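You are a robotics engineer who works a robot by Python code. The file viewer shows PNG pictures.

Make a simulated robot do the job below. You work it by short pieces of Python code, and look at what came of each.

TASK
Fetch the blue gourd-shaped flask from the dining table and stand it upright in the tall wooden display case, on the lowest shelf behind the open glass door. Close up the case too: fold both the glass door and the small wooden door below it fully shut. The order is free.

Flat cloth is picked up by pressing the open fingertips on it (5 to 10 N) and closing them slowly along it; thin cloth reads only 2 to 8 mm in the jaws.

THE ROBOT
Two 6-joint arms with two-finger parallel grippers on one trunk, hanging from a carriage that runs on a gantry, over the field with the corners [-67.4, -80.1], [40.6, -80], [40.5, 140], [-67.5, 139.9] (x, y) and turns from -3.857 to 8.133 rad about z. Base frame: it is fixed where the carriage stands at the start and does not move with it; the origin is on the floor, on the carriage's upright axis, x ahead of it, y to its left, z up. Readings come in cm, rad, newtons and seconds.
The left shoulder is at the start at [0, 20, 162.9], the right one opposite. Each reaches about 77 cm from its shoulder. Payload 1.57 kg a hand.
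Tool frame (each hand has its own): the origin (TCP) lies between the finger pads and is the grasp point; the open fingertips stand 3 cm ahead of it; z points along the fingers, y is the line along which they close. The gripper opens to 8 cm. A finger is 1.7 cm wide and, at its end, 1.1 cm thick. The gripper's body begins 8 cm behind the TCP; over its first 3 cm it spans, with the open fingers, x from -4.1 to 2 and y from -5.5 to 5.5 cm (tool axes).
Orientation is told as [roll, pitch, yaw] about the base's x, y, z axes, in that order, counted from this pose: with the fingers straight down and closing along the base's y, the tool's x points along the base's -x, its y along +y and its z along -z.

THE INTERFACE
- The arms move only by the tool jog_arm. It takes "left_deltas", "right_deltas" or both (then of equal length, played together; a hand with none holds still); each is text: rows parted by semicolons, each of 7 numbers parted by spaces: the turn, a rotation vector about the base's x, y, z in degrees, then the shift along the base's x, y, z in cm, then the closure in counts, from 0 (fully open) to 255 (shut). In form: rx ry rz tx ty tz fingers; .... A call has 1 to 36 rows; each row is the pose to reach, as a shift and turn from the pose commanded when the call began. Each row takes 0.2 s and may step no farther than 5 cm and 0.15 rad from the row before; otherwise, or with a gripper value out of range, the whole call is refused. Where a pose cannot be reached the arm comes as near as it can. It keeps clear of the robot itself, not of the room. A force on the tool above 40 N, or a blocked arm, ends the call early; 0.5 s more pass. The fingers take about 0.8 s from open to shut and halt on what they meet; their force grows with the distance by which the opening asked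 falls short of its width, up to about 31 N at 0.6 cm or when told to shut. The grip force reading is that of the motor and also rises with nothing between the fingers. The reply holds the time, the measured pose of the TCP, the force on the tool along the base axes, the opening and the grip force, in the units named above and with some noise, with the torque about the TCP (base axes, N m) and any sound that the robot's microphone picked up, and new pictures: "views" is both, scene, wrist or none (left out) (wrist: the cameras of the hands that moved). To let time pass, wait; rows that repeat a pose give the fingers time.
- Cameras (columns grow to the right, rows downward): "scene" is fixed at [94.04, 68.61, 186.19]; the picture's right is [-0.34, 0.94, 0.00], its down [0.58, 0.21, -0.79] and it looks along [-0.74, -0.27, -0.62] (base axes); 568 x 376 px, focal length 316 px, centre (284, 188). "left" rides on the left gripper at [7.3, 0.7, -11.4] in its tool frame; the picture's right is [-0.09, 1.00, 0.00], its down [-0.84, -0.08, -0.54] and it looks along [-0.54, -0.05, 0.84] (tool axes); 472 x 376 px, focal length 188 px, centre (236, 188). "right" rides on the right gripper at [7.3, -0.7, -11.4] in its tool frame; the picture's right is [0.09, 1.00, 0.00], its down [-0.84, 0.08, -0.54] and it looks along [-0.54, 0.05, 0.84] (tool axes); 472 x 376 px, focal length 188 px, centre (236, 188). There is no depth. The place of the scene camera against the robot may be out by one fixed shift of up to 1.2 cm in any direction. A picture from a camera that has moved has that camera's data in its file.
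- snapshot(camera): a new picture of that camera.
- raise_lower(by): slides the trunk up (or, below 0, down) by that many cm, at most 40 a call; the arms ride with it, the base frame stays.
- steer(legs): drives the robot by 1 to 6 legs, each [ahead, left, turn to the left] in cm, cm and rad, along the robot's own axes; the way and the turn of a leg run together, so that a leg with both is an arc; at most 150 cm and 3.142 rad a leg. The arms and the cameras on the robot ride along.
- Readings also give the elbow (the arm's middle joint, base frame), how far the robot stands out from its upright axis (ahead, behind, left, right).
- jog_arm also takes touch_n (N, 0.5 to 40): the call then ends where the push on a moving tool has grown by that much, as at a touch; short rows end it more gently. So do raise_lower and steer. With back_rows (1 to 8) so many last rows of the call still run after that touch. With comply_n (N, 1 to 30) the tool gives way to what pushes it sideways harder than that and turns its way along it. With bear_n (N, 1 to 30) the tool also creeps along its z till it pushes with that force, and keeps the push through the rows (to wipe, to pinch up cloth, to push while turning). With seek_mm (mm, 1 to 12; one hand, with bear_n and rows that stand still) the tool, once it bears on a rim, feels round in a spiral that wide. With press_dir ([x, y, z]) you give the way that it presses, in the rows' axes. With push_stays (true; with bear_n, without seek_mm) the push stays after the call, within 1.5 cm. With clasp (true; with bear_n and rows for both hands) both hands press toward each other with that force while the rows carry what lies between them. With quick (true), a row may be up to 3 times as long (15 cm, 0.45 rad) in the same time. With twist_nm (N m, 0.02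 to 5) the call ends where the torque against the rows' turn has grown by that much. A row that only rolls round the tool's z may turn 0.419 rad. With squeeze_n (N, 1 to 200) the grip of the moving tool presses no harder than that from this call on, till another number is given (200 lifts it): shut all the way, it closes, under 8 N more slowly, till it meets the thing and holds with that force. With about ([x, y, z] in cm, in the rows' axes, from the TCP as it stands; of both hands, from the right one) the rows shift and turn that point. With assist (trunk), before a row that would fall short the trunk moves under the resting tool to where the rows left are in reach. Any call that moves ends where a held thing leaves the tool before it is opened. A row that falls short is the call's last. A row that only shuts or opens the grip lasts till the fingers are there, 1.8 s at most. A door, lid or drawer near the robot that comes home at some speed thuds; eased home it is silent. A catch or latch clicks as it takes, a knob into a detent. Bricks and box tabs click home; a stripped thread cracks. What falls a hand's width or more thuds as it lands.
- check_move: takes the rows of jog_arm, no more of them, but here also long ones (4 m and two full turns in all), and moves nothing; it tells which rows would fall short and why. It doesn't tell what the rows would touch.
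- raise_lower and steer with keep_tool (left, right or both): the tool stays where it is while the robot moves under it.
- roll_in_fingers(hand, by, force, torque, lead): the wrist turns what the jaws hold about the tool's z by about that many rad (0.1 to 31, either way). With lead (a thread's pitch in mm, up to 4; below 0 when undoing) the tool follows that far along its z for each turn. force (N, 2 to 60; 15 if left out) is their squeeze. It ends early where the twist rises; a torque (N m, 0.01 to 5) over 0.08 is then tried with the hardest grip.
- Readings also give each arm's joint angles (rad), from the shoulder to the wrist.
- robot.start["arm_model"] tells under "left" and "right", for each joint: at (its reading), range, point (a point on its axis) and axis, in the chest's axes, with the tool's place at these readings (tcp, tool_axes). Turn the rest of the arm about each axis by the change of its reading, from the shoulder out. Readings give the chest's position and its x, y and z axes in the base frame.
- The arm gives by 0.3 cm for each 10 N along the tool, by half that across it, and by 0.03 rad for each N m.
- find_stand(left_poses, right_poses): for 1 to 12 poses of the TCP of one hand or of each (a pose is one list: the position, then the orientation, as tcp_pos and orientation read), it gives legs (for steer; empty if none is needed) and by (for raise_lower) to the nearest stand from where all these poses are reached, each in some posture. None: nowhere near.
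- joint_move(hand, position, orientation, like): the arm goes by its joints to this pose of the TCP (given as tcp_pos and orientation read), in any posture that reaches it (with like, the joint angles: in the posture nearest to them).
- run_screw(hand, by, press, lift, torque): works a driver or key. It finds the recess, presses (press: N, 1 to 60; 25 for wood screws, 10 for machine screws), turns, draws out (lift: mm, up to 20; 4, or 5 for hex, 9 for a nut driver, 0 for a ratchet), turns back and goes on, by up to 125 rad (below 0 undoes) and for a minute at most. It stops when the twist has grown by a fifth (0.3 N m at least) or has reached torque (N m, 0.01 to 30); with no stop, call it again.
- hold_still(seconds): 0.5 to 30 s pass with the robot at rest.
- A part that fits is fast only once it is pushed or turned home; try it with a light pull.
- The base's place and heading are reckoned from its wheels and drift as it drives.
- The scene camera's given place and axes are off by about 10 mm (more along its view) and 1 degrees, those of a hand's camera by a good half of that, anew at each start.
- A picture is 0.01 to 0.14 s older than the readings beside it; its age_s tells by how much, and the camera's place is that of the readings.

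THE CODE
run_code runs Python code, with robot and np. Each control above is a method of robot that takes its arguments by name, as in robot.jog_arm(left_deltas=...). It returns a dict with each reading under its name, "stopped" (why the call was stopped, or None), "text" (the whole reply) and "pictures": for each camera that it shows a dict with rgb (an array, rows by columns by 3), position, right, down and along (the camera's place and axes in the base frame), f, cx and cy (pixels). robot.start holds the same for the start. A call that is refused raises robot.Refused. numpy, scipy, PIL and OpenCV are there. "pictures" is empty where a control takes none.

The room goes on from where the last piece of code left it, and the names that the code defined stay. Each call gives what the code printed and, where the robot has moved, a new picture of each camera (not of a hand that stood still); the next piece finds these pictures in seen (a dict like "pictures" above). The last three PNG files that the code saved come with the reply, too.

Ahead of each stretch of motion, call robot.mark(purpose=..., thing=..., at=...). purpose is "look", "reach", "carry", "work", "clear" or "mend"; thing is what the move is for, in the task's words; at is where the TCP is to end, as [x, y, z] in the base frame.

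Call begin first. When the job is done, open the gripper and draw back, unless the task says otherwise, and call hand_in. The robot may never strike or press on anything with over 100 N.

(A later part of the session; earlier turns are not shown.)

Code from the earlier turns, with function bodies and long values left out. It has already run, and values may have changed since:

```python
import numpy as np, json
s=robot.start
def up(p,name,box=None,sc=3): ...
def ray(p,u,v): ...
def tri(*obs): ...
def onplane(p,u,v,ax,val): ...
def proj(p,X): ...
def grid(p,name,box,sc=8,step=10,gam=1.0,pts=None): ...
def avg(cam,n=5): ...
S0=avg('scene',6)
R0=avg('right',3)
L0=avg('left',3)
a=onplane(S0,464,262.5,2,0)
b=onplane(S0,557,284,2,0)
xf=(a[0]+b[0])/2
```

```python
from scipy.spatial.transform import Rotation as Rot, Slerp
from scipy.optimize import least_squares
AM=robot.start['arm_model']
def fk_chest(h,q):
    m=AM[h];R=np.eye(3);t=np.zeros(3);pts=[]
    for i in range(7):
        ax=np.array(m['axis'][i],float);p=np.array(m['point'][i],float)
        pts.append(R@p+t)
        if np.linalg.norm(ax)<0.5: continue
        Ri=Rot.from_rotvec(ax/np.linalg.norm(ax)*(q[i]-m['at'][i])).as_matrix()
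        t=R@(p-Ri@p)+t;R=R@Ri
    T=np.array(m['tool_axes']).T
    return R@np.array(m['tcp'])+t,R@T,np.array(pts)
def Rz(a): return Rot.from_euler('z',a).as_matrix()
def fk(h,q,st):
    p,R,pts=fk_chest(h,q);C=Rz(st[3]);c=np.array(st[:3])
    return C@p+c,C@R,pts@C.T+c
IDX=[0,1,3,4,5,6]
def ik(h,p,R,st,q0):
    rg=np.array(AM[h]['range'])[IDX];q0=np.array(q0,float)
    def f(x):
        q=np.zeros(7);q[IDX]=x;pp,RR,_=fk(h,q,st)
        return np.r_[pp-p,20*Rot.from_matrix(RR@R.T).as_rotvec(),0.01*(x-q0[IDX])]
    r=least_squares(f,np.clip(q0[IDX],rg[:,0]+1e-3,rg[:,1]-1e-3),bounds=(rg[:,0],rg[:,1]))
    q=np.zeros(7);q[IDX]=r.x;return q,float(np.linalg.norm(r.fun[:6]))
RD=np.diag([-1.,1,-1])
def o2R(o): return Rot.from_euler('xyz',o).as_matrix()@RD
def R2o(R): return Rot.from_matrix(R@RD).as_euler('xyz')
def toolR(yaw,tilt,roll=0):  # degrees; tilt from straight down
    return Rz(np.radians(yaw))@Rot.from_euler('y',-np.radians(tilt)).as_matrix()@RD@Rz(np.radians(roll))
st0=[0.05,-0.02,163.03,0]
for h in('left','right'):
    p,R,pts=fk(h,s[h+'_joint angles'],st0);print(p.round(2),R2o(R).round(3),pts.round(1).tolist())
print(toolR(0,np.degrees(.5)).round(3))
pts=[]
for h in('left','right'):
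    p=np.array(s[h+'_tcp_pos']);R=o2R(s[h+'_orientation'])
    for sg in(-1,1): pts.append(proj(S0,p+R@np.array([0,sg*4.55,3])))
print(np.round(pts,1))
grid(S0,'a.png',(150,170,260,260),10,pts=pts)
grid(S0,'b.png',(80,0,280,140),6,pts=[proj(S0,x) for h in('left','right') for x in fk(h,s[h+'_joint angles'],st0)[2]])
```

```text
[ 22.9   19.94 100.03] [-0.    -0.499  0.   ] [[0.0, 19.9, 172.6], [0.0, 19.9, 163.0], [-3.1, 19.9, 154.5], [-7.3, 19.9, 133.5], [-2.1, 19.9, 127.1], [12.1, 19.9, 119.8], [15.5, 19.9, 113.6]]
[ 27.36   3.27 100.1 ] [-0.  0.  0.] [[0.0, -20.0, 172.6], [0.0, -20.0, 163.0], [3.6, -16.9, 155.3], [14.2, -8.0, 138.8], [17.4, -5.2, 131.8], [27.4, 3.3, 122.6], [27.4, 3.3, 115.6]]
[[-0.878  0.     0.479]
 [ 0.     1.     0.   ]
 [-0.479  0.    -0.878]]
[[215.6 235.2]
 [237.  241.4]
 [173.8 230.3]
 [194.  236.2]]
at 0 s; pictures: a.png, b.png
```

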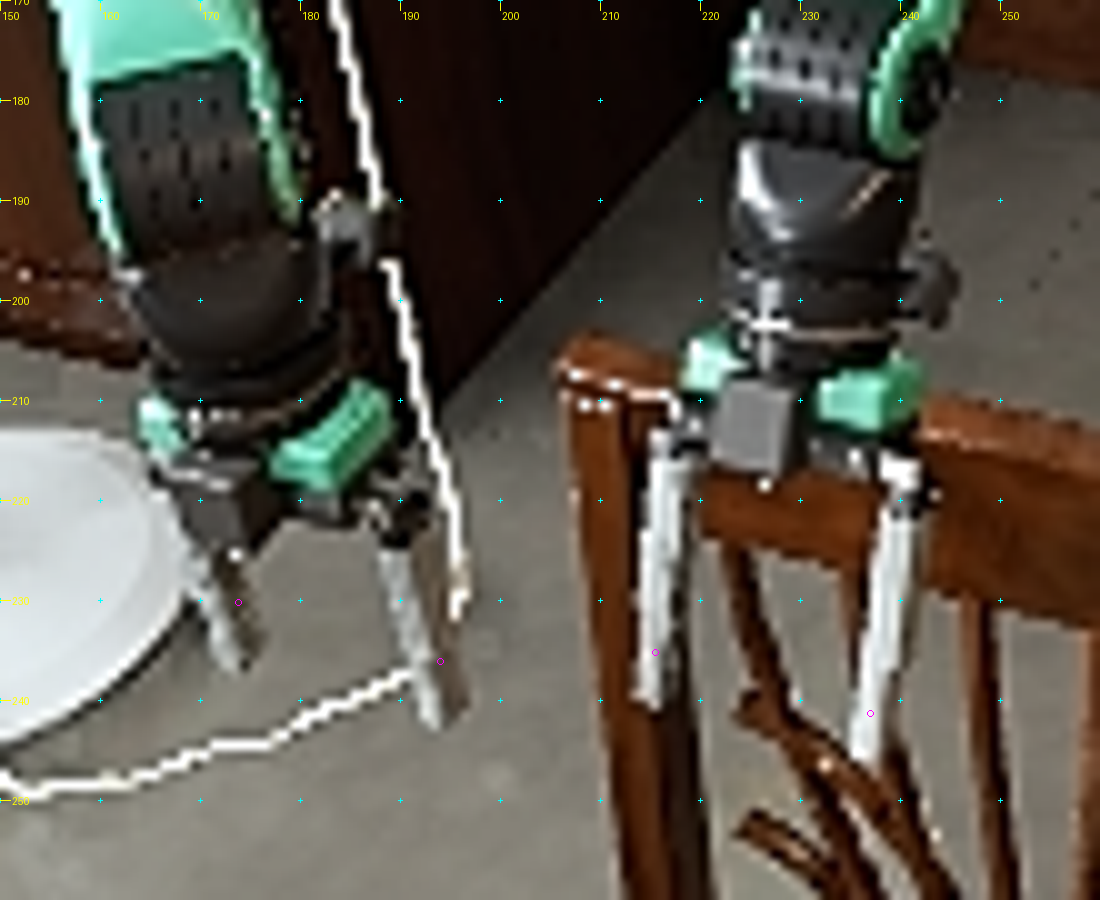

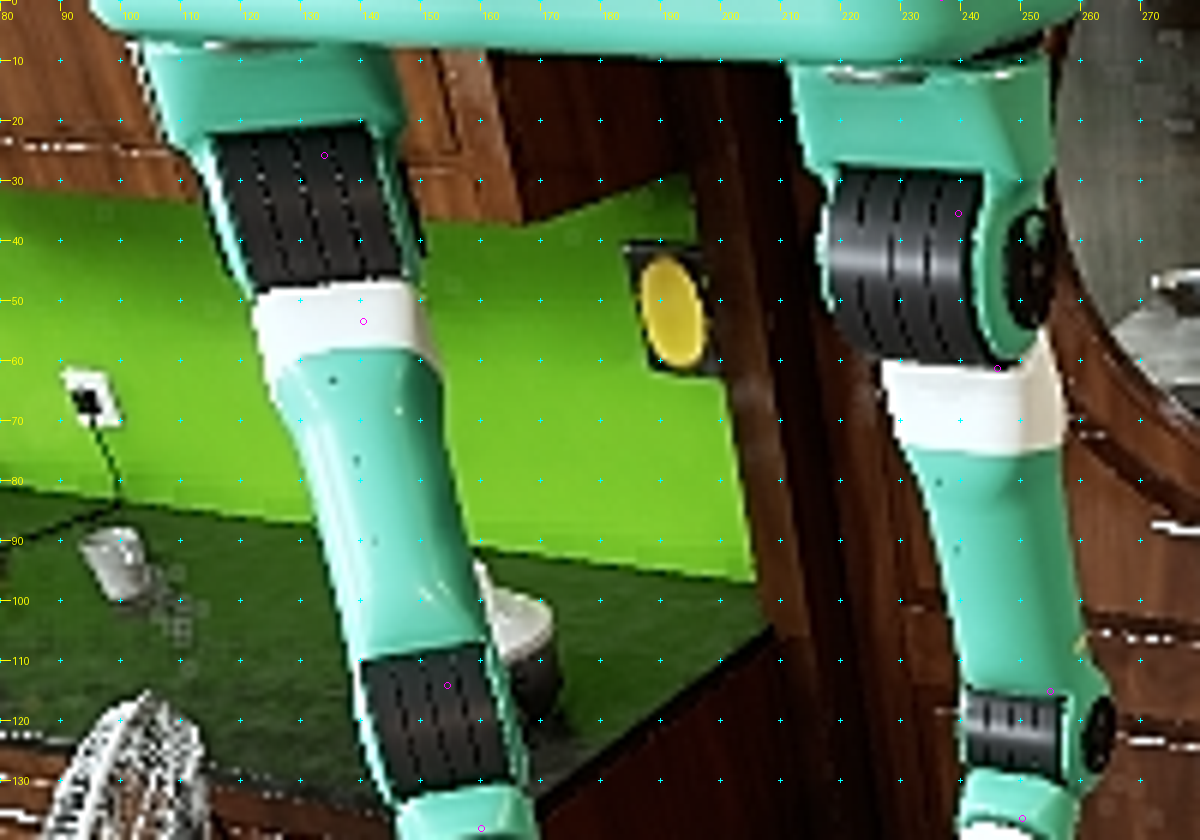

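```python
def adj(p,x):
    q=dict(p);R=Rot.from_rotvec(x[3:6]).as_matrix()
    q['position']=np.array(p['position'])+x[:3]
    for k in('right','down','along'): q[k]=R@p[k]
    return q
known=[]
obs=[(215.8,240.3),(237,246.3),(174.5,236),(194.5,241.7)];i=0
for h in('left','right'):
    p=np.array(s[h+'_tcp_pos']);R=o2R(s[h+'_orientation'])
    for sg in(-1,1): known.append((p+R@np.array([0,sg*4.55,3]),obs[i],0.8));i+=1
known+=[((0.05,25.2,163.03),(252,45),2),((-7.3,24,133.5),(263,122.5),2),((12.1,23.5,119.8),(242,178.5),2),((46.74,8.03,92.07),(167.8,290),1.5),((46.9,7.92,80.37),(174.8,308.8),1.5)]
Y=np.array([0,1.,0]);Z=np.array([0,0,1.]);X=np.array([1.,0,0])
lines=[(Y,(464,262.5),(557,284)),(Y,(160,275),(290,317)),(Y,(428,127.3),(493.5,135.7)),(Y,(446,66),(521,71.8)),(Y,(413,178.5),(516,196)),(Y,(80,31),(167,37.5)),(Y,(80,81.5),(206,97)),(Y,(291,166.5),(371,181)),
 (Z,(448,248),(527,63)),(Z,(398.5,218),(460.5,0)),(Z,(291,165),(290.5,222)),(X,(483,103),(493.5,135.5)),(X,(504.5,47),(522,70.5)),(X,(209,104),(170,133))]
def res(x):
    c=adj(S0,x);r=[]
    for P,uv,sg in known: r+=list((proj(c,P)-uv)/sg)
    for d,a,b in lines:
        da=ray(c,*a)[1];db=ray(c,*b)[1];n=np.cross(da,db);L=np.linalg.norm(n)
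        r.append((n@d)/L*np.hypot(a[0]-b[0],a[1]-b[1])/0.7)
    return np.r_[r,x[:3]/1.0,x[3:]/0.0175]
r=least_squares(res,np.zeros(6),loss='soft_l1');XS=r.x;print(XS[:3].round(2),np.degrees(XS[3:]).round(2));print(res(XS).round(1))
SC=adj(S0,XS)
a=onplane(SC,464,262.5,2,0);b=onplane(SC,557,284,2,0);print(a,b)
xf=(a[0]+b[0])/2
for n,(u,v) in dict(shelfL=(414,175),shelfR=(473,185.5),glass1R=(493.5,135.5),glass2R=(522,71),divbot=(445,252)).items(): print(n,onplane(SC,u,v,0,xf))
for n,(u,v) in dict(rdoor_tl=(521,196),rdoor_bl=(486,261),rdoor_br=(555,277)).items(): print(n,onplane(SC,u,v,0,xf+2))
zs=onplane(SC,473,185.5,0,xf)[2]
print('bottles',[onplane(SC,u,v,2,zs) for u,v in [(415.5,167),(428.5,169.5),(443.5,172.5)]])
print('glassdoor bottom tip',onplane(SC,398.5,218,2,zs),'lowdoor tip',onplane(SC,441,221,2,zs-1),onplane(SC,410.5,185,2,zs-1),onplane(SC,416,286.5,2,6))
print('chair',[onplane(SC,u,v,2,95) for u,v in [(205,206),(302,226),(339,235),(462,263)]],[onplane(SC,u,v,2,45) for u,v in [(214,287),(293,311),(325,322),(425,352)]])
print('table',[onplane(SC,u,v,2,76) for u,v in [(160,275),(200,287),(290,317)]])
print('trunk',[onplane(SC,u,v,2,173) for u,v in [(97,4),(130,6),(200,9.5),(235,10),(258,3)]])
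print('freezer',[onplane(SC,u,v,2,0) for u,v in [(303,246),(356,258)]])
print('pot',onplane(SC,210.5,335.5,2,88),onplane(SC,217,313,2,84))
```

```text
[0.64 1.02 0.51] [-1.12  0.49 -0.5 ]
[ 0.1 -0.   0.2 -0.4 -0.1  0.1 -0.  -0.2 -0.  -0.4 -0.1 -0.2  0.6  0.3
 -0.2  0.5 -0.1  0.8  0.3 -0.5  0.2  0.2  0.6 -0.3  0.8  0.1  2.1 -1.6
  0.8 -0.5 -0.1  0.1  0.6  1.   0.5 -1.1  0.5 -0.5]
[-91.54 141.03   0.  ] [-91.7  199.08  -0.  ]
shelfL [-91.62  91.19  67.53]
shelfR [-91.62 125.92  67.21]
glass1R [-91.62 125.35 101.74]
glass2R [-91.62 125.62 136.83]
divbot [-91.62 126.47   6.05]
rdoor_tl [-89.62 151.57  66.91]
rdoor_bl [-89.62 152.49   8.33]
rdoor_br [-89.62 193.91   8.09]
bottles [array([-102.24,   91.94,   67.21]), array([-101.78,  100.15,   67.21]), array([-101.11,  109.37,   67.21])]
glassdoor bottom tip [-46.49  84.36  67.21] lowdoor tip [-52.53 106.49  66.21] [-81.54  89.65  66.21] [-53.57 107.09   6.  ]
chair [array([ 5.59, -1.02, 95.  ]), array([ 3.93, 43.8 , 95.  ]), array([ 4.11, 59.26, 95.  ]), array([  3.7, 104. ,  95. ])] [array([12.94, -0.78, 45.  ]), array([12.5 , 42.82, 45.  ]), array([12.97, 58.94, 45.  ]), array([ 12.31, 103.46,  45.  ])]
table [array([ 33.03, -10.31,  76.  ]), array([32.7 ,  9.16, 76.  ]), array([33.19, 48.39, 76.  ])]
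trunk [array([  4.99, -26.17, 173.  ]), array([  6.17, -12.04, 173.  ]), array([  7.18,  13.23, 173.  ]), array([  5.67,  23.44, 173.  ]), array([ -8.4 ,  24.29, 173.  ])]
freezer [array([-68.97,  24.3 ,   0.  ]), array([-70.28,  65.43,   0.  ])]
pot [54.19 28.64 88.  ] [44.61 25.01 84.  ]
at 0 s; pictures: none, as the robot has not moved
```

```python
H=np.array([-90.5,84.3]);W=43;ZS=67.2
def dvec(phi): a=np.radians(phi);return np.array([np.sin(a),np.cos(a)]),np.array([np.cos(a),-np.sin(a)])
def sdbox(P,lo,hi):
    d=np.maximum(np.array(lo)-P,P-np.array(hi));return np.linalg.norm(np.maximum(d,0),axis=-1)+np.minimum(d.max(-1),0)
def sddoor(P,phi,z0,z1):
    u,n=dvec(phi);Q=np.c_[(P[:,:2]-H)@u,(P[:,:2]-H)@n,P[:,2]];return sdbox(Q,[0,-1,z0],[W,1.2,z1])
def spheres(h,q,st):
    p,R,pts=fk(h,q,st);S=[]
    for t in np.linspace(0,1,7): S.append(np.r_[pts[1]*(1-t)+pts[3]*t,6-1*t])
    S.append(np.r_[pts[0],6.5])
    for t in np.linspace(0,1,6): S.append(np.r_[pts[3]*(1-t)+pts[5]*t,4.5])
    for z in(-19,-15,-12): S.append(np.r_[p+R@[0,0,z],4])
    for y in(-3.5,0,3.5): S.append(np.r_[p+R@[0,y,-9.8],2.3])
    S.append(np.r_[p+R@[-2.5,0,-9.8],2.2]);S.append(np.r_[p+R@[7.3,0,-11.9],2.5])
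    return np.array(S)
def trunk(st):
    return np.array([np.r_[np.array(st[:3])+Rz(st[3])@[0,y,18],10] for y in(-18,-9,0,9,18)])
def clear(S,pg,pl):
    P=S[:,:3];r=S[:,3]
    return dict(glass=(sddoor(P,pg,66.5,210)-r).min(),low=(sddoor(P,pl,6,66.5)-r).min(),case=(sdbox(P,[-140,83,0],[-91.6,196,220])-r).min(),
      chair=min((sdbox(P,[1,-2,0],[50,45,95])-r).min(),(sdbox(P,[1,58,0],[50,105,95])-r).min()),frz=(sdbox(P,[-130,23,0],[-68,67,88])-r).min())
def sweep_pose(phi,r,yaw,z=66.5):
    u,n=dvec(phi);tip=np.r_[H+r*u+1.8*n,z];R=toolR(yaw,90,ROLL);return tip-3*R[:,2],R
for ROLL in(90,-90): print(ROLL,toolR(180,90,ROLL)[:,0].round(2))
ROLL=[r for r in(90,-90) if toolR(180,90,r)[1,0]<0][0]
def margin(h,q):
    rg=np.array(AM[h]['range'])[IDX];m=np.minimum(q[IDX]-rg[:,0],rg[:,1]-q[IDX]);return m.min()
def eval_sweep(st,r,y0,y1,verbose=False):
    q=np.array([0.3,0.2,0,1.0,0,0.5,1.5*np.sign(-ROLL)]);worst=0;cl=99;m=9
    for phi in(97,90,75,60,45,30,15,0,-2):
        p,R=sweep_pose(phi,r,y1+(y0-y1)*phi/90);q,e=ik('left',p,R,st,q)
        c=clear(np.r_[spheres('left',q,st),trunk(st)],min(max(phi,0),90),min(max(phi,0),60))
        worst=max(worst,e);cl=min(cl,min(c.values()));m=min(m,margin('left',q))
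        if verbose: print(phi,p.round(1),q.round(2),round(e,2),{k:round(v,1) for k,v in c.items()})
    return worst,cl,m
eval_sweep([-34,112,102,np.pi+0.4],28,145,175,True)
for st in([-34,112,102,np.pi+0.4],):
    q=np.array([0,0,0,1.7,0,-0.4,0.])
    for x in(-75,-85,-99):
        q,e=ik('right',np.array([x,119,79]),toolR(180,70),st,q);print(q.round(2),round(e,2),{k:round(v,1) for k,v in clear(np.r_[spheres('right',q,st),trunk(st)],90,60).items()})
```

```text
90 [-0. -1. -0.]
-90 [ 0.  1. -0.]
97 [-60.5  77.3  66.5] [ 0.67  0.28  0.    1.12 -1.6   1.72 -0.17] 0.0 {'glass': np.float64(7.6), 'low': np.float64(25.7), 'case': np.float64(38.2), 'chair': np.float64(22.1), 'frz': np.float64(10.0)}
90 [-60.   80.8  66.5] [ 0.63  0.12  0.    1.34 -1.58  1.64 -0.11] 0.0 {'glass': np.float64(3.7), 'low': np.float64(22.7), 'case': np.float64(37.5), 'chair': np.float64(22.1), 'frz': np.float64(11.1)}
75 [-60.4  88.3  66.5] [ 0.45 -0.15  0.    1.64 -1.56  1.37 -0.07] 0.0 {'glass': np.float64(5.7), 'low': np.float64(15.4), 'case': np.float64(36.0), 'chair': np.float64(21.3), 'frz': np.float64(14.4)}
60 [-62.6  95.5  66.5] [ 0.05 -0.29  0.    1.76 -1.49  0.89 -0.12] 0.0 {'glass': np.float64(7.5), 'low': np.float64(7.5), 'case': np.float64(34.2), 'chair': np.float64(17.4), 'frz': np.float64(18.8)}
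45 [-66.6 101.8  66.5] [-0.43 -0.24  0.    1.73 -1.33  0.33 -0.26] 0.0 {'glass': np.float64(8.9), 'low': np.float64(8.9), 'case': np.float64(31.2), 'chair': np.float64(18.3), 'frz': np.float64(23.4)}
30 [-72.  106.9  66.5] [-0.7  -0.04  0.    1.54  0.47  0.08 -2.04] 0.0 {'glass': np.float64(10.1), 'low': np.float64(10.1), 'case': np.float64(26.7), 'chair': np.float64(21.8), 'frz': np.float64(27.8)}
15 [-78.6 110.4  66.5] [-0.8   0.23  0.    1.2   1.01  0.27 -2.57] 0.0 {'glass': np.float64(10.9), 'low': np.float64(10.9), 'case': np.float64(20.4), 'chair': np.float64(22.1), 'frz': np.float64(31.6)}
0 [-85.7 112.   66.5] [-0.82  0.65  0.    0.47  0.66  0.56 -2.16] 0.0 {'glass': np.float64(11.1), 'low': np.float64(11.1), 'case': np.float64(13.4), 'chair': np.float64(22.1), 'frz': np.float64(34.2)}
-2 [-86.7 112.1  66.5] [-0.81  0.76  0.    0.25  0.59  0.64 -2.06] 0.36 {'glass': np.float64(10.2), 'low': np.float64(10.3), 'case': np.float64(12.5), 'chair': np.float64(22.1), 'frz': np.float64(34.3)}
[-0.22 -0.34  0.    2.51 -0.63 -0.96  0.55] 3.48 {'glass': np.float64(12.9), 'low': np.float64(15.5), 'case': np.float64(23.0), 'chair': np.float64(27.5), 'frz': np.float64(48.2)}
[-0.04 -0.01  0.    2.23 -0.47 -0.96  0.39] 2.65 {'glass': np.float64(12.9), 'low': np.float64(16.6), 'case': np.float64(13.1), 'chair': np.float64(27.5), 'frz': np.float64(46.9)}
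[ 0.1   0.45  0.    1.7  -0.35 -0.96  0.31] 0.29 {'glass': np.float64(12.9), 'low': np.float64(16.5), 'case': np.float64(-1.3), 'chair': np.float64(27.5), 'frz': np.float64(46.2)}
at 0 s; pictures: none, as the robot has not moved
```

```python
def eval_sweep(st,r,y0,y1,verbose=False):
    q=np.array([0.6,0.2,0,1.2,-1.5,1.5,0]);worst=0;cl=99;m=9;j6=9
    for phi in(97,90,75,60,45,30,15,0,-3):
        p,R=sweep_pose(phi,r,y1+(y0-y1)*phi/90);q,e=ik('left',p,R,st,q)
        c=clear(np.r_[spheres('left',q,st),trunk(st)],min(max(phi,0),90),min(max(phi,0),60))
        worst=max(worst,e);cl=min(cl,min(c.values()));m=min(m,margin('left',q));j6=min(j6,abs(q[5]))
        if verbose: print(phi,p.round(1),q.round(2),round(e,2),{k:round(float(v),1) for k,v in c.items()})
    return np.round([worst,cl,m,j6],2)
def eval_place(st,verbose=False):
    q=np.array([0,0,0,1.7,0,-0.4,0.]);out=[]
    for x in(-78,-88,-100):
        q,e=ik('right',np.array([x,119,78.5]),toolR(180,70),st,q)
        c=clear(np.r_[spheres('right',q,st),trunk(st)],90,60)
        if verbose: print(q.round(2),round(e,2),{k:round(float(v),1) for k,v in c.items()})
        out.append([e,margin('right',q)])
    return np.round(out,2).tolist()
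for st in([-38,112,102,np.pi+0.3],[-36,112,102,np.pi+0.2],[-35,110,101,np.pi+0.1],[-38,114,104,np.pi+0.25],[-42,116,105,np.pi+0.4]):
    print(st,eval_sweep(st,27,140,152),eval_place(st[:2]+[116,st[3]]),eval_place(st[:2]+[110,st[3]]))
st=[-37,112,102,np.pi+0.25]
eval_sweep(st,27,140,152,True);eval_place(st[:2]+[114,st[3]],True)
```

```text
[-38, 112, 102, 3.441592653589793] [0.   4.71 0.12 0.35] [[0.0, 0.07], [0.0, 0.26], [0.0, 0.45]] [[0.85, 0.0], [0.0, 0.06], [0.0, 0.24]]
[-36, 112, 102, 3.3415926535897933] [0.   4.71 0.12 0.34] [[0.0, 0.15], [0.0, 0.3], [0.0, 0.55]] [[0.32, 0.0], [0.0, 0.1], [0.0, 0.33]]
[-35, 110, 101, 3.241592653589793] [0.   4.71 0.12 0.25] [[0.0, 0.25], [0.0, 0.38], [0.0, 0.66]] [[0.0, 0.04], [0.0, 0.16], [0.0, 0.42]]
[-38, 114, 104, 3.391592653589793] [0.   4.71 0.08 0.43] [[0.0, 0.02], [0.0, 0.23], [0.0, 0.45]] [[1.34, 0.0], [0.0, 0.04], [0.0, 0.25]]
[-42, 116, 105, 3.541592653589793] [0.   3.64 0.05 0.52] [[2.46, 0.0], [0.0, 0.07], [0.0, 0.3]] [[3.54, 0.0], [0.98, 0.0], [0.0, 0.11]]
97 [-61.7  77.3  66.5] [ 0.93  0.22  0.    1.21 -1.62  1.89 -0.15] 0.0 {'glass': 6.1, 'low': 22.9, 'case': 36.6, 'chair': 27.8, 'frz': 8.1}
90 [-61.2  80.6  66.5] [ 0.9   0.09  0.    1.38 -1.6   1.85 -0.1 ] 0.0 {'glass': 4.7, 'low': 20.9, 'case': 35.7, 'chair': 27.7, 'frz': 8.7}
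75 [-61.6  87.7  66.5] [ 0.76 -0.14  0.    1.64 -1.58  1.67 -0.07] 0.0 {'glass': 6.0, 'low': 16.3, 'case': 33.4, 'chair': 27.2, 'frz': 11.1}
60 [-63.8  94.5  66.5] [ 0.45 -0.29  0.    1.77 -1.55  1.33 -0.1 ] 0.0 {'glass': 7.3, 'low': 9.1, 'case': 30.7, 'chair': 23.9, 'frz': 14.9}
45 [-67.6 100.4  66.5] [ 0.03 -0.29  0.    1.77 -1.49  0.87 -0.12] 0.0 {'glass': 10.5, 'low': 10.5, 'case': 27.2, 'chair': 22.8, 'frz': 19.1}
30 [-72.9 105.2  66.5] [-0.28 -0.16  0.    1.65 -1.45  0.54 -0.14] 0.0 {'glass': 11.1, 'low': 11.1, 'case': 22.4, 'chair': 26.6, 'frz': 23.2}
15 [-79.2 108.4  66.5] [-0.41  0.05  0.    1.43 -1.34  0.37 -0.25] 0.0 {'glass': 10.6, 'low': 10.6, 'case': 16.6, 'chair': 27.8, 'frz': 26.6}
0 [-86.1 109.9  66.5] [-0.44  0.3   0.    1.08 -1.03  0.35 -0.57] 0.0 {'glass': 7.8, 'low': 7.8, 'case': 10.1, 'chair': 27.8, 'frz': 27.6}
-3 [-87.5 110.   66.5] [-0.44  0.36  0.    0.99 -0.94  0.36 -0.66] 0.0 {'glass': 6.5, 'low': 6.5, 'case': 8.8, 'chair': 27.8, 'frz': 27.6}
[-0.44 -0.25  0.    2.06 -0.87 -0.9   0.91] 0.0 {'glass': 7.6, 'low': 15.9, 'case': 19.8, 'chair': 39.9, 'frz': 46.2}
[-0.21  0.03  0.    1.79 -0.66 -0.74  0.69] 0.0 {'glass': 7.6, 'low': 20.4, 'case': 9.8, 'chair': 39.9, 'frz': 46.2}
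[-0.07  0.41  0.    1.24 -0.62 -0.54  0.67] 0.0 {'glass': 7.6, 'low': 24.1, 'case': -2.2, 'chair': 39.9, 'frz': 46.2}
at 0 s; pictures: none, as the robot has not moved
```

```python
FL=np.array([46.9,8.0,86.3])
qLpark=np.array([1.15,-0.35,0,2.1,-1.57,0.7,0])
stp=[0.05,-0.02,133,0]
print('left park',fk('left',qLpark,stp)[0].round(1),clear(spheres('left',qLpark,stp),90,60))
print('left park at case',fk('left',qLpark,[-36,111,116,np.pi+.15])[0].round(1),clear(np.r_[spheres('left',qLpark,[-36,111,116,np.pi+.15]),trunk([-36,111,116,np.pi+.15])],90,60))
Rg=toolR(31,70);q=np.array([-0.55,0.2,0,1.3,0,-0.3,0])
for p in(FL-11*Rg[:,2],FL,FL+[0,0,4]):
    q,e=ik('right',p,Rg,stp,q);print(p.round(1),q.round(2),round(e,2),clear(spheres('right',q,stp),90,60)['chair'])
q,e=ik('right',np.array([36,-14,133-36]),toolR(10,70),stp,q);print('carry',q.round(2),e,clear(spheres('right',q,stp),90,60)['chair'])
last=dict(robot.start)
def pose(h): return np.array(last[h+'_tcp_pos'],float),o2R(last[h+'_orientation'])
def stand(): 
    return list(last['chest position'])+[float(np.arctan2(last['chest axes'][0][1],last['chest axes'][0][0]))]
def ease(n):
    t=np.arange(1,n+1)/n;return 0.5-0.5*np.cos(np.pi*t)
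def rows(h,poses,g):
    p0,R0_=pose(h);out=[]
    gs=g if hasattr(g,'__len__') else [g]*len(poses)
    for (p,R),gg in zip(poses,gs):
        rv=np.degrees(Rot.from_matrix(R@R0_.T).as_rotvec());d=np.array(p)-p0
        out.append(' '.join('%.3f'%v for v in np.r_[rv,d])+' %d'%round(gg))
    return '; '.join(out)
def line(h,p1,R1,n,frm=None):
    p0,R0_=frm or pose(h);sl=Slerp([0,1],Rot.from_matrix([R0_,R1]))
    return [(p0+(np.array(p1)-p0)*t,sl(min(t,1)).as_matrix()) for t in ease(n)]
def show(r,keys=None):
    global last
    last={**last,**r};print(r['text'])
pre=FL-11*Rg[:,2]+[0,0,30]
path=line('right',pre,Rg,16)
print(robot.check_move(right_deltas=rows('right',path,0))['text'])
q=np.array(s['right_joint angles'])
for p,R in path[::3]:
    q,e=ik('right',p,R,st0,q);print(q.round(2),round(e,2))
```

```text
left park [ 26.9  44.5 107.4] {'glass': np.float64(68.0365036038901), 'low': np.float64(94.36361590408544), 'case': np.float64(104.74875774587326), 'chair': np.float64(4.264575891628748), 'frz': np.float64(62.58476580928625)}
left park at case [-55.9  62.9  90.4] {'glass': np.float64(6.241809798715277), 'low': np.float64(25.07478195117545), 'case': np.float64(41.94862037398925), 'chair': np.float64(27.07918895811612), 'frz': np.float64(16.83232888340557)}
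[38.   2.7 90.1] [-0.53 -0.12  0.    1.63  0.02 -0.29 -0.02] 0.0 -3.8859833103125707
[46.9  8.  86.3] [-0.54  0.31  0.    0.91  1.53 -0.   -1.53] 0.01 -8.192244745755843
[46.9  8.  90.3] [-0.54  0.24  0.    1.19  0.02 -0.22 -0.02] 0.0 -5.454654450797956
carry [-0.15 -0.39  0.    2.14  0.04 -0.53 -0.05] 9.897708000616423e-06 9.176526757491054
right hand would fall short: row 2, 3, 4, 5, 6, 7, 8, 9, 10, 11, 12, 13, 14, 15, 16 (row 2: joint 5 at its end (1 is at the shoulder); short by 0.8 cm and 0.035 rad; another posture of the arm reaches the last pose; with assist the robot looks for a place from which the rows are in reach)
[-0.7   0.53  0.    0.43 -0.01 -0.96  0.7 ] 0.19
[-0.72  0.32  0.    0.84 -0.09 -0.96  0.69] 2.22
[-0.72  0.06  0.    1.4  -0.2  -0.96  0.59] 0.87
[-0.67 -0.06  0.    1.61 -0.26 -0.73  0.45] 0.0
[-0.58 -0.11  0.    1.64 -0.16 -0.41  0.2 ] 0.0
[-0.53 -0.12  0.    1.62  0.02 -0.29 -0.02] 0.0
at 0 s; pictures: scene
```

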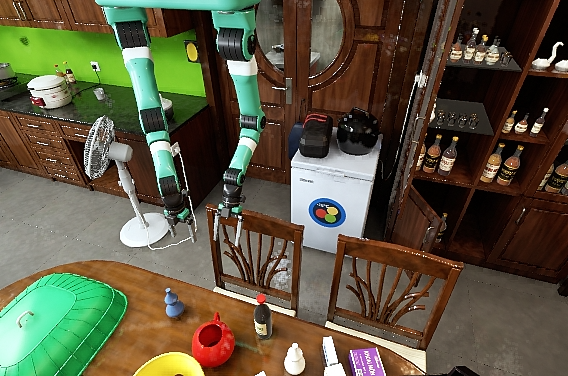

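```python
def clear(S,pg,pl):
    P=S[:,:3];r=S[:,3]
    d=dict(glass=(sddoor(P,pg,66.5,210)-r).min(),low=(sddoor(P,pl,6,66.5)-r).min(),case=(sdbox(P,[-140,83,0],[-91.6,196,220])-r).min(),
      chair=min((sdbox(P,[2,-2,0],[13,45,95])-r).min(),(sdbox(P,[2,58,0],[13,105,95])-r).min()),frz=(sdbox(P,[-130,23,0],[-68,67,88])-r).min(),table=(sdbox(P,[32,-60,0],[130,110,76])-r).min())
    return {k:round(float(v),1) for k,v in d.items()}
stp=[0.05,-0.02,132,0]
Rg=toolR(29,65);q=np.array([-0.55,0.2,0,1.3,0,-0.3,0])
for p in(FL-11*Rg[:,2],FL-5*Rg[:,2],FL,FL+[0,0,4]):
    q,e=ik('right',p,Rg,stp,q);print(p.round(1),q.round(2),round(e,2),clear(spheres('right',q,stp),90,60))
qLpark=np.array([1.15,-0.5,0,2.3,-1.57,0.7,0])
print('left park',fk('left',qLpark,stp)[0].round(1),clear(spheres('left',qLpark,stp),90,60))
print('left park at case',fk('left',qLpark,[-36,111,116,np.pi+.15])[0].round(1),clear(np.r_[spheres('left',qLpark,[-36,111,116,np.pi+.15]),trunk([-36,111,116,np.pi+.15])],90,60))
def jpath(h,p1,R1,n,qlike=None):
    st=stand();q0=np.array(last[h+'_joint angles']);q1,e=ik(h,np.array(p1),R1,st,q0 if qlike is None else qlike)
    pm,Rm=pose(h);pf,Rf,_=fk(h,q0,st);dp=pm-pf;dR=Rot.from_matrix(Rm@Rf.T).as_rotvec();out=[]
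    for t in ease(n):
        p,R,_=fk(h,q0+(q1-q0)*t,st);out.append((p+dp*(1-t),Rot.from_rotvec(dR*(1-t)).as_matrix()@R))
    return out,q1,e
pre=FL-11*Rg[:,2]+[0,0,31]
path,q1,e=jpath('right',pre,Rg,15);print(q1.round(2),e)
print(robot.check_move(right_deltas=rows('right',path,0))['text'])
```

```text
[38.2  3.2 90.9] [-0.58 -0.09  0.    1.76 -0.13 -0.54  0.14] 0.0 {'glass': 107.0, 'low': 131.9, 'case': 131.4, 'chair': 5.4, 'frz': 76.8, 'table': 12.1}
[42.9  5.8 88.4] [-0.57  0.1   0.    1.43 -0.14 -0.4   0.15] 0.0 {'glass': 107.0, 'low': 132.4, 'case': 131.4, 'chair': 5.0, 'frz': 79.6, 'table': 8.4}
[46.9  8.  86.3] [-0.56  0.29  0.    1.07 -0.2  -0.23  0.22] 0.0 {'glass': 107.0, 'low': 133.0, 'case': 131.4, 'chair': 5.7, 'frz': 82.6, 'table': 6.2}
[46.9  8.  90.3] [-0.56  0.25  0.    1.31 -0.11 -0.43  0.12] 0.0 {'glass': 107.0, 'low': 133.7, 'case': 131.4, 'chair': 6.5, 'frz': 82.0, 'table': 10.2}
left park [ 25.1  40.3 109.8] {'glass': 69.3, 'low': 96.6, 'case': 104.7, 'chair': 5.6, 'frz': 61.7, 'table': 30.3}
left park at case [-54.7  67.4  93.8] {'glass': 5.1, 'low': 26.3, 'case': 42.1, 'chair': 26.9, 'frz': 19.4, 'table': 58.0}
[-0.58 -0.09  0.    1.76 -0.13 -0.54  0.14] 1.3203724967325288e-05
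every row is in reach
at 0 s; pictures: scene
```

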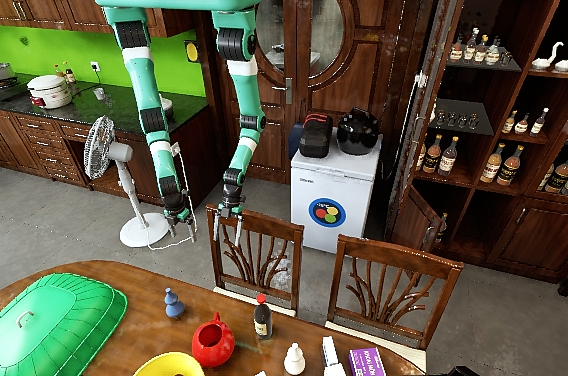

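```python
qLpark=np.array([1.2,-0.5,0,2.3,-1.57,0.6,0])
pL,RL,_=fk('left',qLpark,stand())
robot.mark(purpose='clear',thing='left hand, over the chair backs before the trunk sinks to the flask',at=pL.round(1).tolist())
r=robot.joint_move(hand='left',position=pL.tolist(),orientation=R2o(RL).tolist(),like=qLpark.tolist());show(r)
robot.mark(purpose='reach',thing='blue gourd-shaped flask',at=FL.tolist())
path,q1,e=jpath('right',pre,Rg,15)
r=robot.jog_arm(right_deltas=rows('right',path,0));show(r)
```

```text
time_s: 2.5
left_tcp_pos: [22.88, 43.48, 141.12]
left_orientation: [1.759, 0.127, -0.961]
left_wrist_force: [0.4, -0.1, -0.1]
left_moment: [0.03, -0.01, 0.02]
left_opening: 8.0
left_finger_force: 0.1
left_joint angles: [1.199, -0.501, 0.0, 2.307, -1.585, 0.599, 0.017]
left_elbow: [-4.36, 9.25, 134.67]
right_tcp_pos: [27.3, 3.11, 99.99]
right_orientation: [-0.001, 0.0, 0.002]
right_wrist_force: [1.1, 0.5, -0.2]
right_moment: [0.01, -0.04, 0.04]
right_opening: 8.01
right_finger_force: 0.1
right_joint angles: [-0.705, 0.543, 0.0, 0.417, 0.0, -0.96, 0.705]
right_elbow: [13.97, -7.89, 138.59]
trunk travel left (down, up): [-62.9, 0.7]
robot x, y, heading: [0.01, -0.28, 0.0]
stands out: [32.4, 10.1, 46.7, 28.9]
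chest position: [0.05, -0.02, 163.03]
chest axes: [[1.0, 0.0, 0.0], [0.0, 1.0, 0.0], [0.0, 0.0, 1.0]]
time_s: 6.1
left_tcp_pos: [22.88, 43.48, 141.12]
left_orientation: [1.761, 0.127, -0.961]
left_wrist_force: [-1.2, -0.6, -0.3]
left_moment: [-0.01, -0.04, -0.01]
left_opening: 8.0
left_finger_force: 0.0
left_joint angles: [1.197, -0.501, 0.0, 2.307, -1.583, 0.597, 0.016]
left_elbow: [-4.36, 9.25, 134.67]
right_tcp_pos: [38.33, 3.29, 121.9]
right_orientation: [0.003, -1.134, 0.503]
right_wrist_force: [0.1, 0.3, 0.1]
right_moment: [0.03, 0.0, -0.02]
right_opening: 8.01
right_finger_force: 0.0
right_joint angles: [-0.574, -0.089, 0.0, 1.756, -0.122, -0.536, 0.136]
right_elbow: [0.09, -19.42, 132.3]
right joints allow a turn about the tool's z of: [2.793, -3.142]
trunk travel left (down, up): [-62.9, 0.7]
robot x, y, heading: [0.01, -0.28, 0.0]
stands out: [43.5, 10.1, 46.7, 28.7]
chest position: [0.05, -0.02, 163.04]
chest axes: [[1.0, 0.0, 0.0], [0.0, 1.0, 0.0], [0.0, 0.0, 1.0]]
at 6 s; pictures: scene, right, left
```

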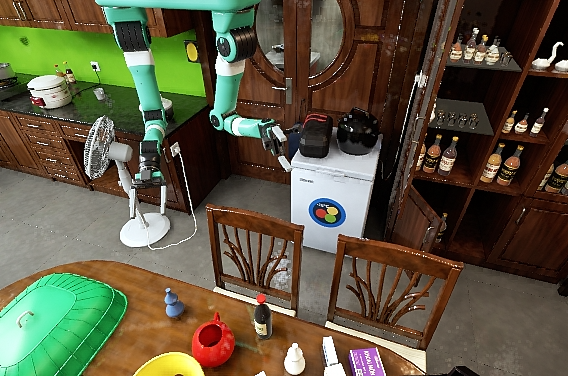

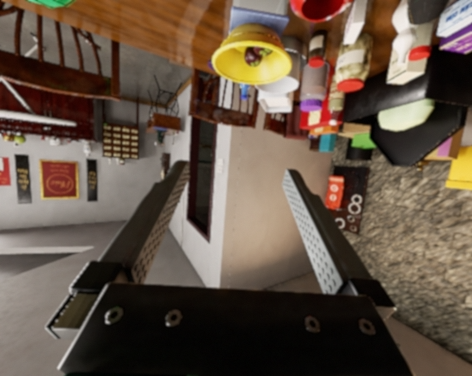

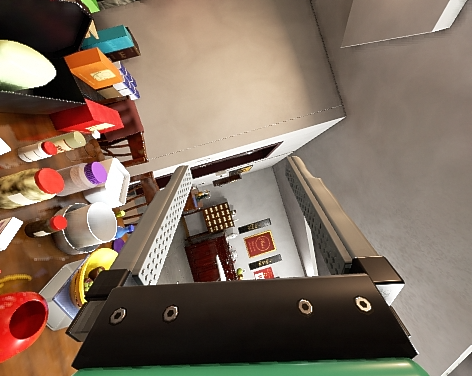

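```python
r=robot.raise_lower(by=-31);show(r)
R1=avg('right',3);S1=avg('scene',3)
grid(R1,'a.png',(150,60,330,260),5,pts=[proj(R1,FL),proj(R1,[46.74,8.03,92.07]),proj(R1,[46.9,7.92,80.37])])
```

```text
time_s: 10.5
left_tcp_pos: [22.76, 43.45, 110.26]
left_orientation: [1.758, 0.128, -0.959]
left_wrist_force: [0.4, -0.1, -0.5]
left_moment: [0.03, -0.02, 0.02]
left_opening: 8.0
left_finger_force: 0.0
left_joint angles: [1.197, -0.499, 0.0, 2.309, -1.59, 0.599, 0.021]
left_elbow: [-4.61, 8.97, 103.71]
right_tcp_pos: [38.33, 3.2, 91.05]
right_orientation: [0.004, -1.134, 0.502]
right_wrist_force: [0.4, 0.9, 0.8]
right_moment: [-0.01, 0.01, -0.02]
right_opening: 8.01
right_finger_force: 0.0
right_joint angles: [-0.574, -0.089, 0.0, 1.759, -0.122, -0.539, 0.136]
right_elbow: [0.22, -19.49, 101.44]
trunk travel left (down, up): [-31.9, 31.7]
robot x, y, heading: [0.01, -0.28, 0.0]
stands out: [43.4, 10.1, 46.8, 28.7]
chest position: [0.05, 0.03, 131.99]
chest axes: [[1.0, 0.0, 0.0], [0.0, 1.0, 0.0], [0.0, 0.0, 1.0]]
at 10 s; pictures: scene, right, left, a.png
```

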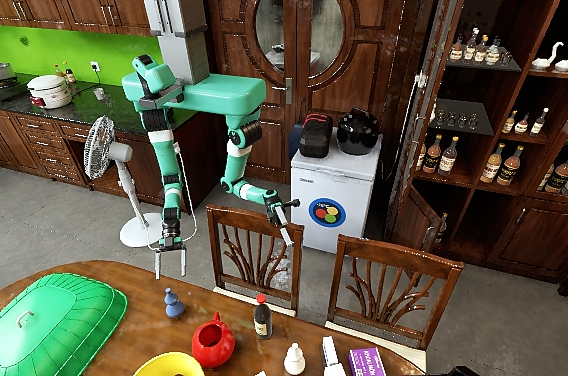

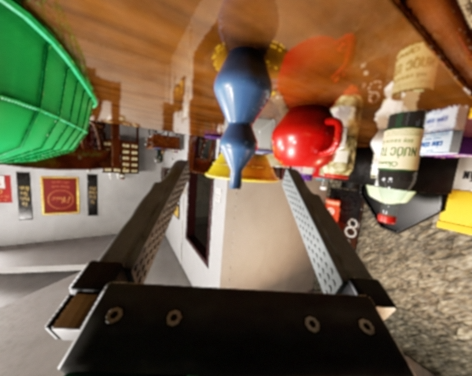

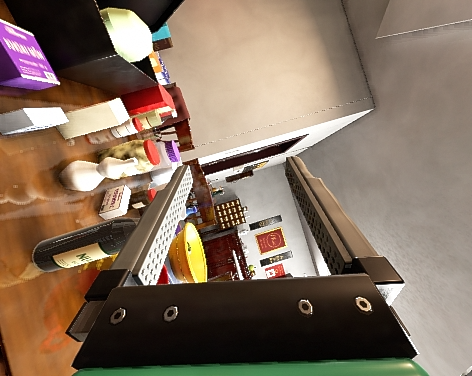

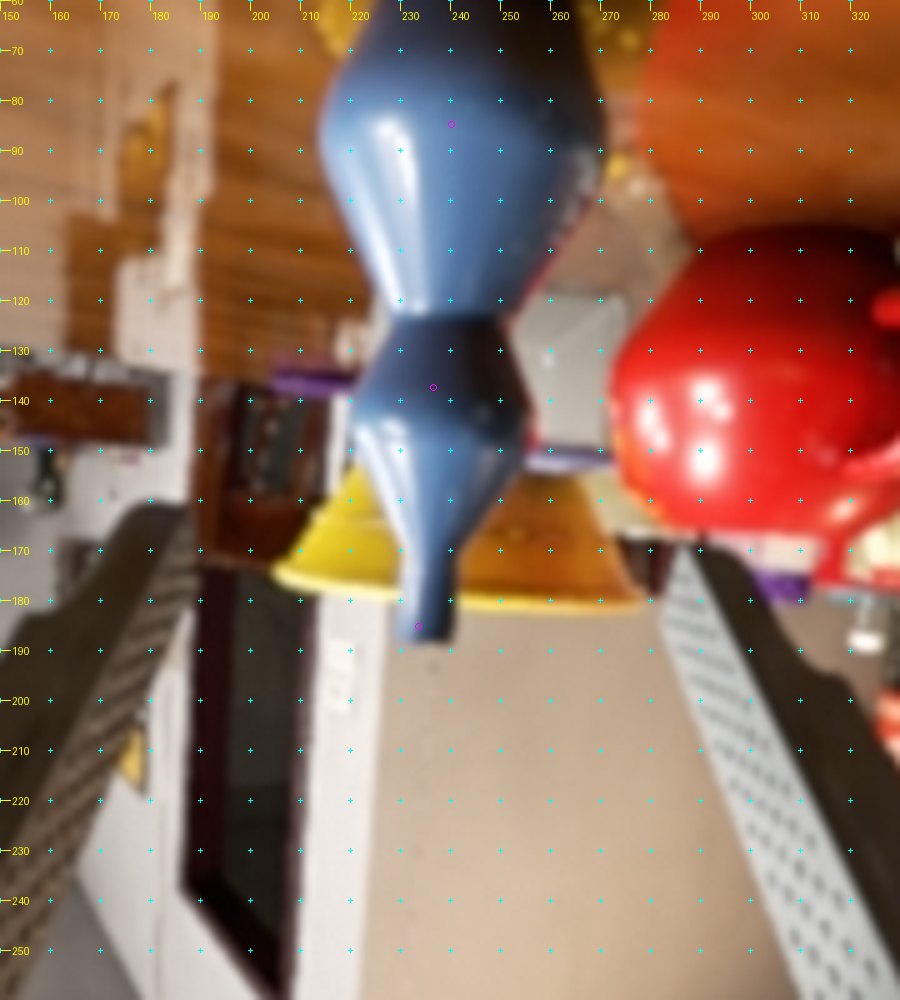

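```python
p,R=pose('right')
tips=[proj(R1,p+R@np.array([x,y,3])) for y in(-4,4) for x in(0.85,0.5,-0.5,-0.85)]
print(np.round(tips,1))
grid(R1,'a.png',(160,140,320,220),7,pts=tips,gam=0.7)
grid(R1,'b.png',(190,0,290,100),7,gam=0.5)
for n,o in dict(top=((255,264.3),(234.7,188.3),(167.8,290)),up=((252.3,240),(238.2,144),(171.2,298.7)),low=((250,217.5),(242.5,88.5),(174.8,308.8))).items():
    print(n,tri((R0,*o[0]),(R1,*o[1])),tri((R0,*o[0]),(R1,*o[1]),(SC,*o[2])))
S1c=adj(S1,XS)
grid(S1,'c.png',(110,0,290,150),6)
```

```text
[[188.3 155.4]
 [188.5 159.3]
 [189.  170. ]
 [189.2 173.6]
 [284.6 163.7]
 [283.6 167.4]
 [281.  177.6]
 [280.1 181. ]]
top (array([46.41,  8.01, 92.4 ]), [0.01, 0.01]) (array([46.53,  8.06, 92.36]), [0.05, 0.06, 0.05])
up (array([46.62,  8.04, 87.1 ]), [0.08, 0.08]) (array([46.58,  8.03, 87.11]), [0.09, 0.07, 0.02])
low (array([46.66,  8.01, 80.84]), [0.09, 0.09]) (array([46.67,  8.  , 80.84]), [0.08, 0.1, 0.02])
at 10 s; pictures: a.png, b.png, c.png
```

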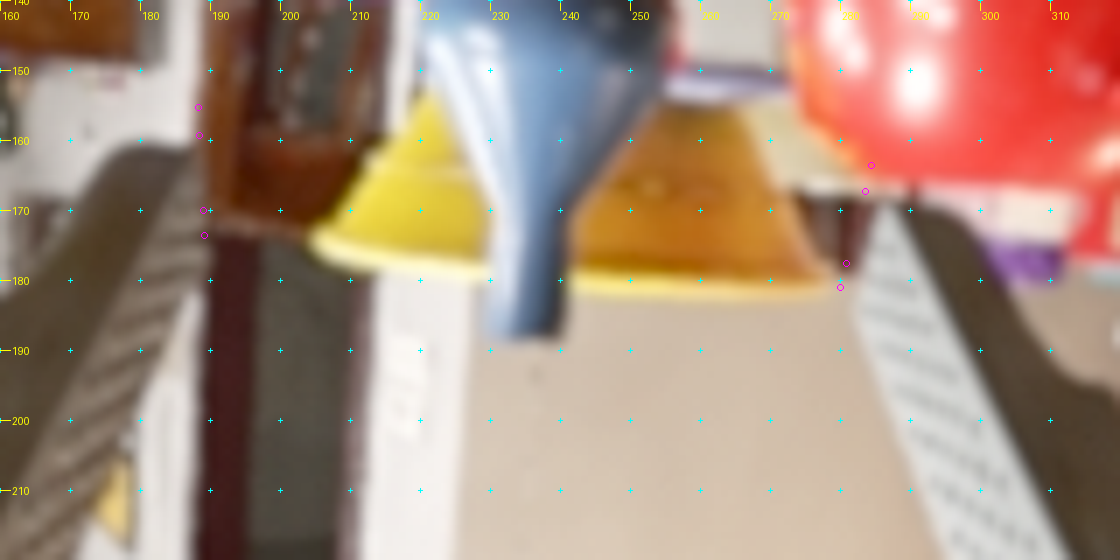

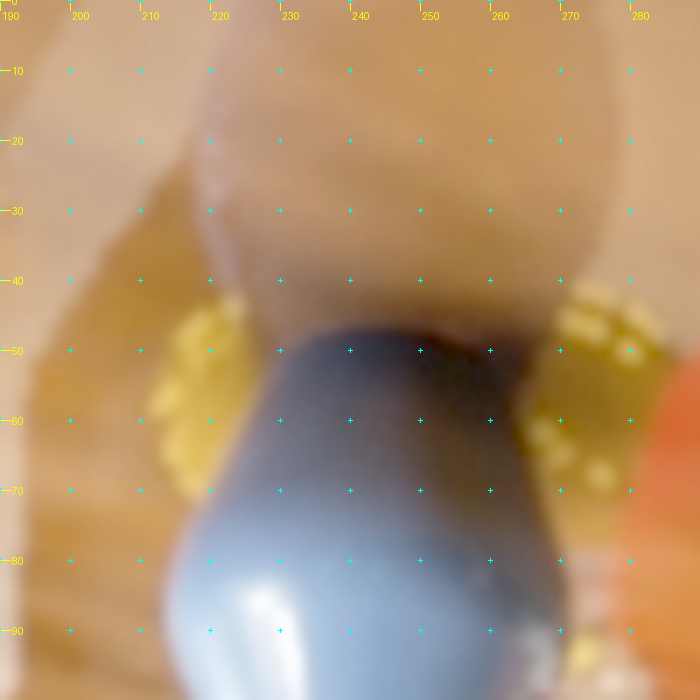

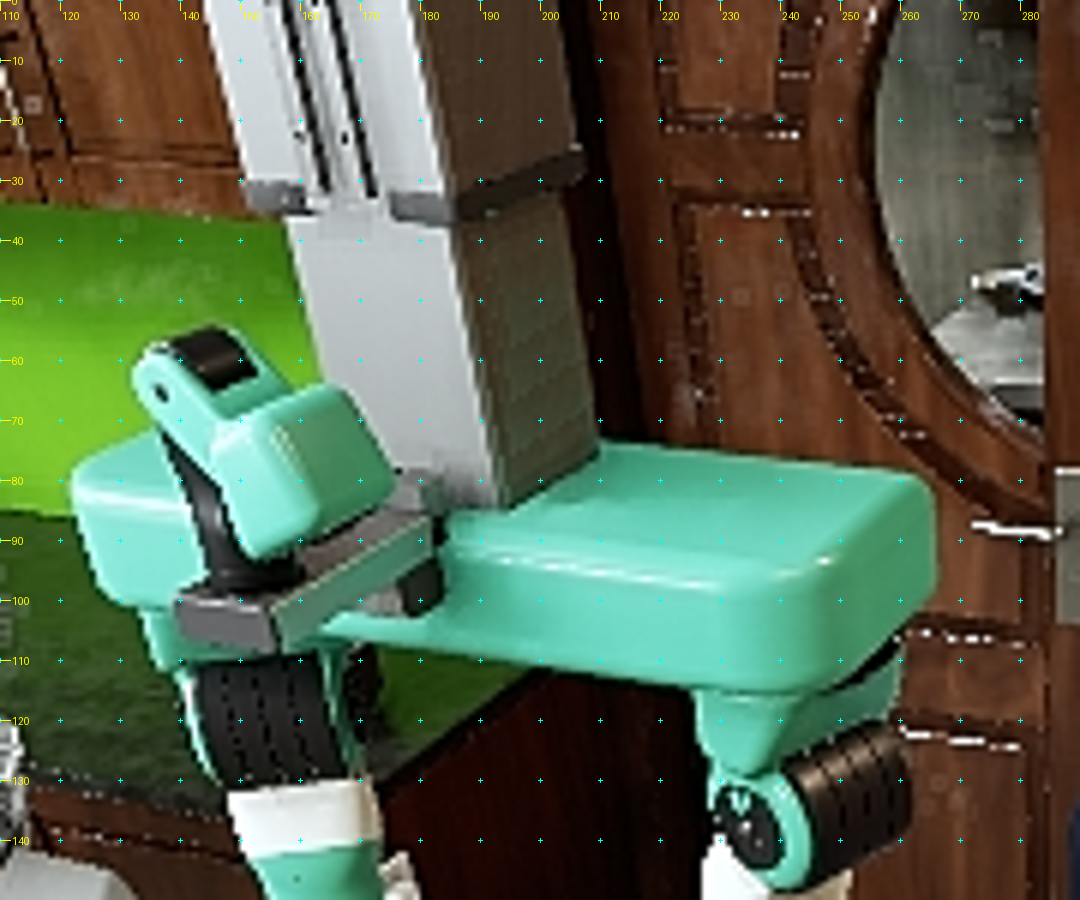

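```python
def adjc(p,x):  # correction in the camera's own axes
    q=dict(p);B=np.array([p['right'],p['down'],p['along']]).T
    q['position']=np.array(p['position'])+B@x[:3];B2=B@Rot.from_rotvec(x[3:6]).as_matrix()
    q['right'],q['down'],q['along']=B2.T;return q
pR1=pose('right')
def lineres(c,d,a,b,sg=0.7):
    n=np.cross(ray(c,*a)[1],ray(c,*b)[1]);return (n@d)/np.linalg.norm(n)*np.hypot(a[0]-b[0],a[1]-b[1])/sg
def resR(x):
    c=adjc(R1,x);c0=adjc(R0,x);p,R=pR1;r=[]
    for P,uv,sg in[((.85,-4,3),(188,161),1),((-.85,-4,3),(189.5,179),2),((.85,4,3),(287,168.5),1),((-.85,4,3),(282.3,185),1.5)]:
        r+=list((proj(c,p+R@np.array(P))-uv)/sg)
    r+=[lineres(c0,Y,(100,133),(380,157),1.5),lineres(c,Z,(226.5,182),(222,259),1.5)]
    A=tri((c0,255,264.3),(c,234.7,188.3))[0];B=tri((c0,250,217.5),(c,242.5,88.5))[0]
    return np.r_[r,x[:3]/0.35,x[3:]/0.007]
XR=least_squares(resR,np.zeros(6),diff_step=1e-4).x;print(XR[:3].round(2),np.degrees(XR[3:]).round(2),resR(XR).round(1))
c0=adjc(R0,XR);c1=adjc(R1,XR)
for n,o in dict(top=((255,264.3),(234.7,188.3)),up=((252.3,240),(238.2,144)),low=((250,217.5),(242.5,88.5))).items():
    print(n,tri((c0,*o[0]),(c1,*o[1])))
def onaxis(c,u,v,xy):
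    o,d=ray(c,u,v);t=((np.array(xy)-o[:2])@d[:2])/(d[:2]@d[:2]);return (o+t*d).round(2)
ax=tri((c0,250,217.5),(c1,242.5,88.5))[0][:2]
for n,a,b in[('base',(229.5,52),(264,55)),('low',(213.5,86),(271.5,91)),('waist',(229,122),(250,124)),('up',(220,143),(256.5,146)),('neck',(230,175),(241,176))]:
    A=onaxis(c1,*a,ax);B=onaxis(c1,*b,ax);print(n,((A+B)/2).round(2),np.linalg.norm(A-B).round(2))
print('head',onplane(S1c,147,104,1,0),onplane(S1c,133,62,1,-2),onplane(S1c,152,92,1,7))
```

```text
[-0.08 -0.42  0.29] [ 0.12 -0.06  0.2 ] [ 0.5 -0.5 -0.  -0.1 -0.4 -0.1 -0.2  0.6 -0.1  0.7 -0.2 -1.2  0.8  0.3
 -0.1  0.5]
top (array([46.24,  7.8 , 91.89]), [0.04, 0.04])
up (array([46.3 ,  7.79, 86.73]), [0.01, 0.01])
low (array([46.18,  7.71, 80.72]), [0.01, 0.01])
base [45.96  7.76 77.22] 3.71
low [45.78  7.47 80.89] 6.3
waist [46.14  7.65 84.42] 2.38
up [46.    7.62 86.82] 4.17
neck [46.18  7.68 90.38] 1.3
head [ 23.14   0.   149.81] [ 21.74  -2.   161.44] [ 27.31   7.   155.75]
at 10 s; pictures: none, as the robot has not moved
```

```python
FL=np.array([46.25,7.75,86.6])
robot.mark(purpose='reach',thing='blue gourd-shaped flask',at=FL.tolist())
r=robot.jog_arm(right_deltas=rows('right',line('right',FL,Rg,8),np.linspace(0,45,8)));show(r)
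R2=adjc(avg('right',3),XR);p,R=pose('right')
grid(R2,'a.png',(130,20,350,300),4,pts=[proj(R2,p),proj(R2,p+[0,0,5.3]),proj(R2,p+[0,0,-5.85])]+[proj(R2,p+R@np.array([x,y,0])) for x in(-.85,.85) for y in(-3.3,-2.1,2.1,3.3)],gam=0.8)
```

```text
time_s: 12.8
left_tcp_pos: [22.87, 43.49, 110.18]
left_orientation: [1.761, 0.128, -0.96]
left_wrist_force: [-0.3, -0.3, -0.2]
left_moment: [0.01, -0.03, 0.0]
left_opening: 8.0
left_finger_force: 0.1
left_joint angles: [1.197, -0.499, 0.0, 2.307, -1.587, 0.599, 0.019]
left_elbow: [-4.39, 9.05, 103.59]
right_tcp_pos: [46.35, 7.67, 86.36]
right_orientation: [0.006, -1.138, 0.499]
right_wrist_force: [-0.4, 0.1, -1.3]
right_moment: [0.03, 0.01, 0.03]
right_opening: 6.59
right_finger_force: 0.1
right_joint angles: [-0.559, 0.26, 0.0, 1.122, -0.197, -0.25, 0.216]
right_elbow: [9.34, -13.97, 103.67]
right joints allow a turn about the tool's z of: [2.793, -3.142]
trunk travel left (down, up): [-31.9, 31.7]
robot x, y, heading: [0.01, -0.28, 0.0]
stands out: [51.1, 10.1, 46.8, 28.7]
chest position: [0.05, 0.03, 131.99]
chest axes: [[1.0, 0.0, 0.0], [0.0, 1.0, 0.0], [0.0, 0.0, 1.0]]
at 13 s; pictures: scene, right, a.png
```

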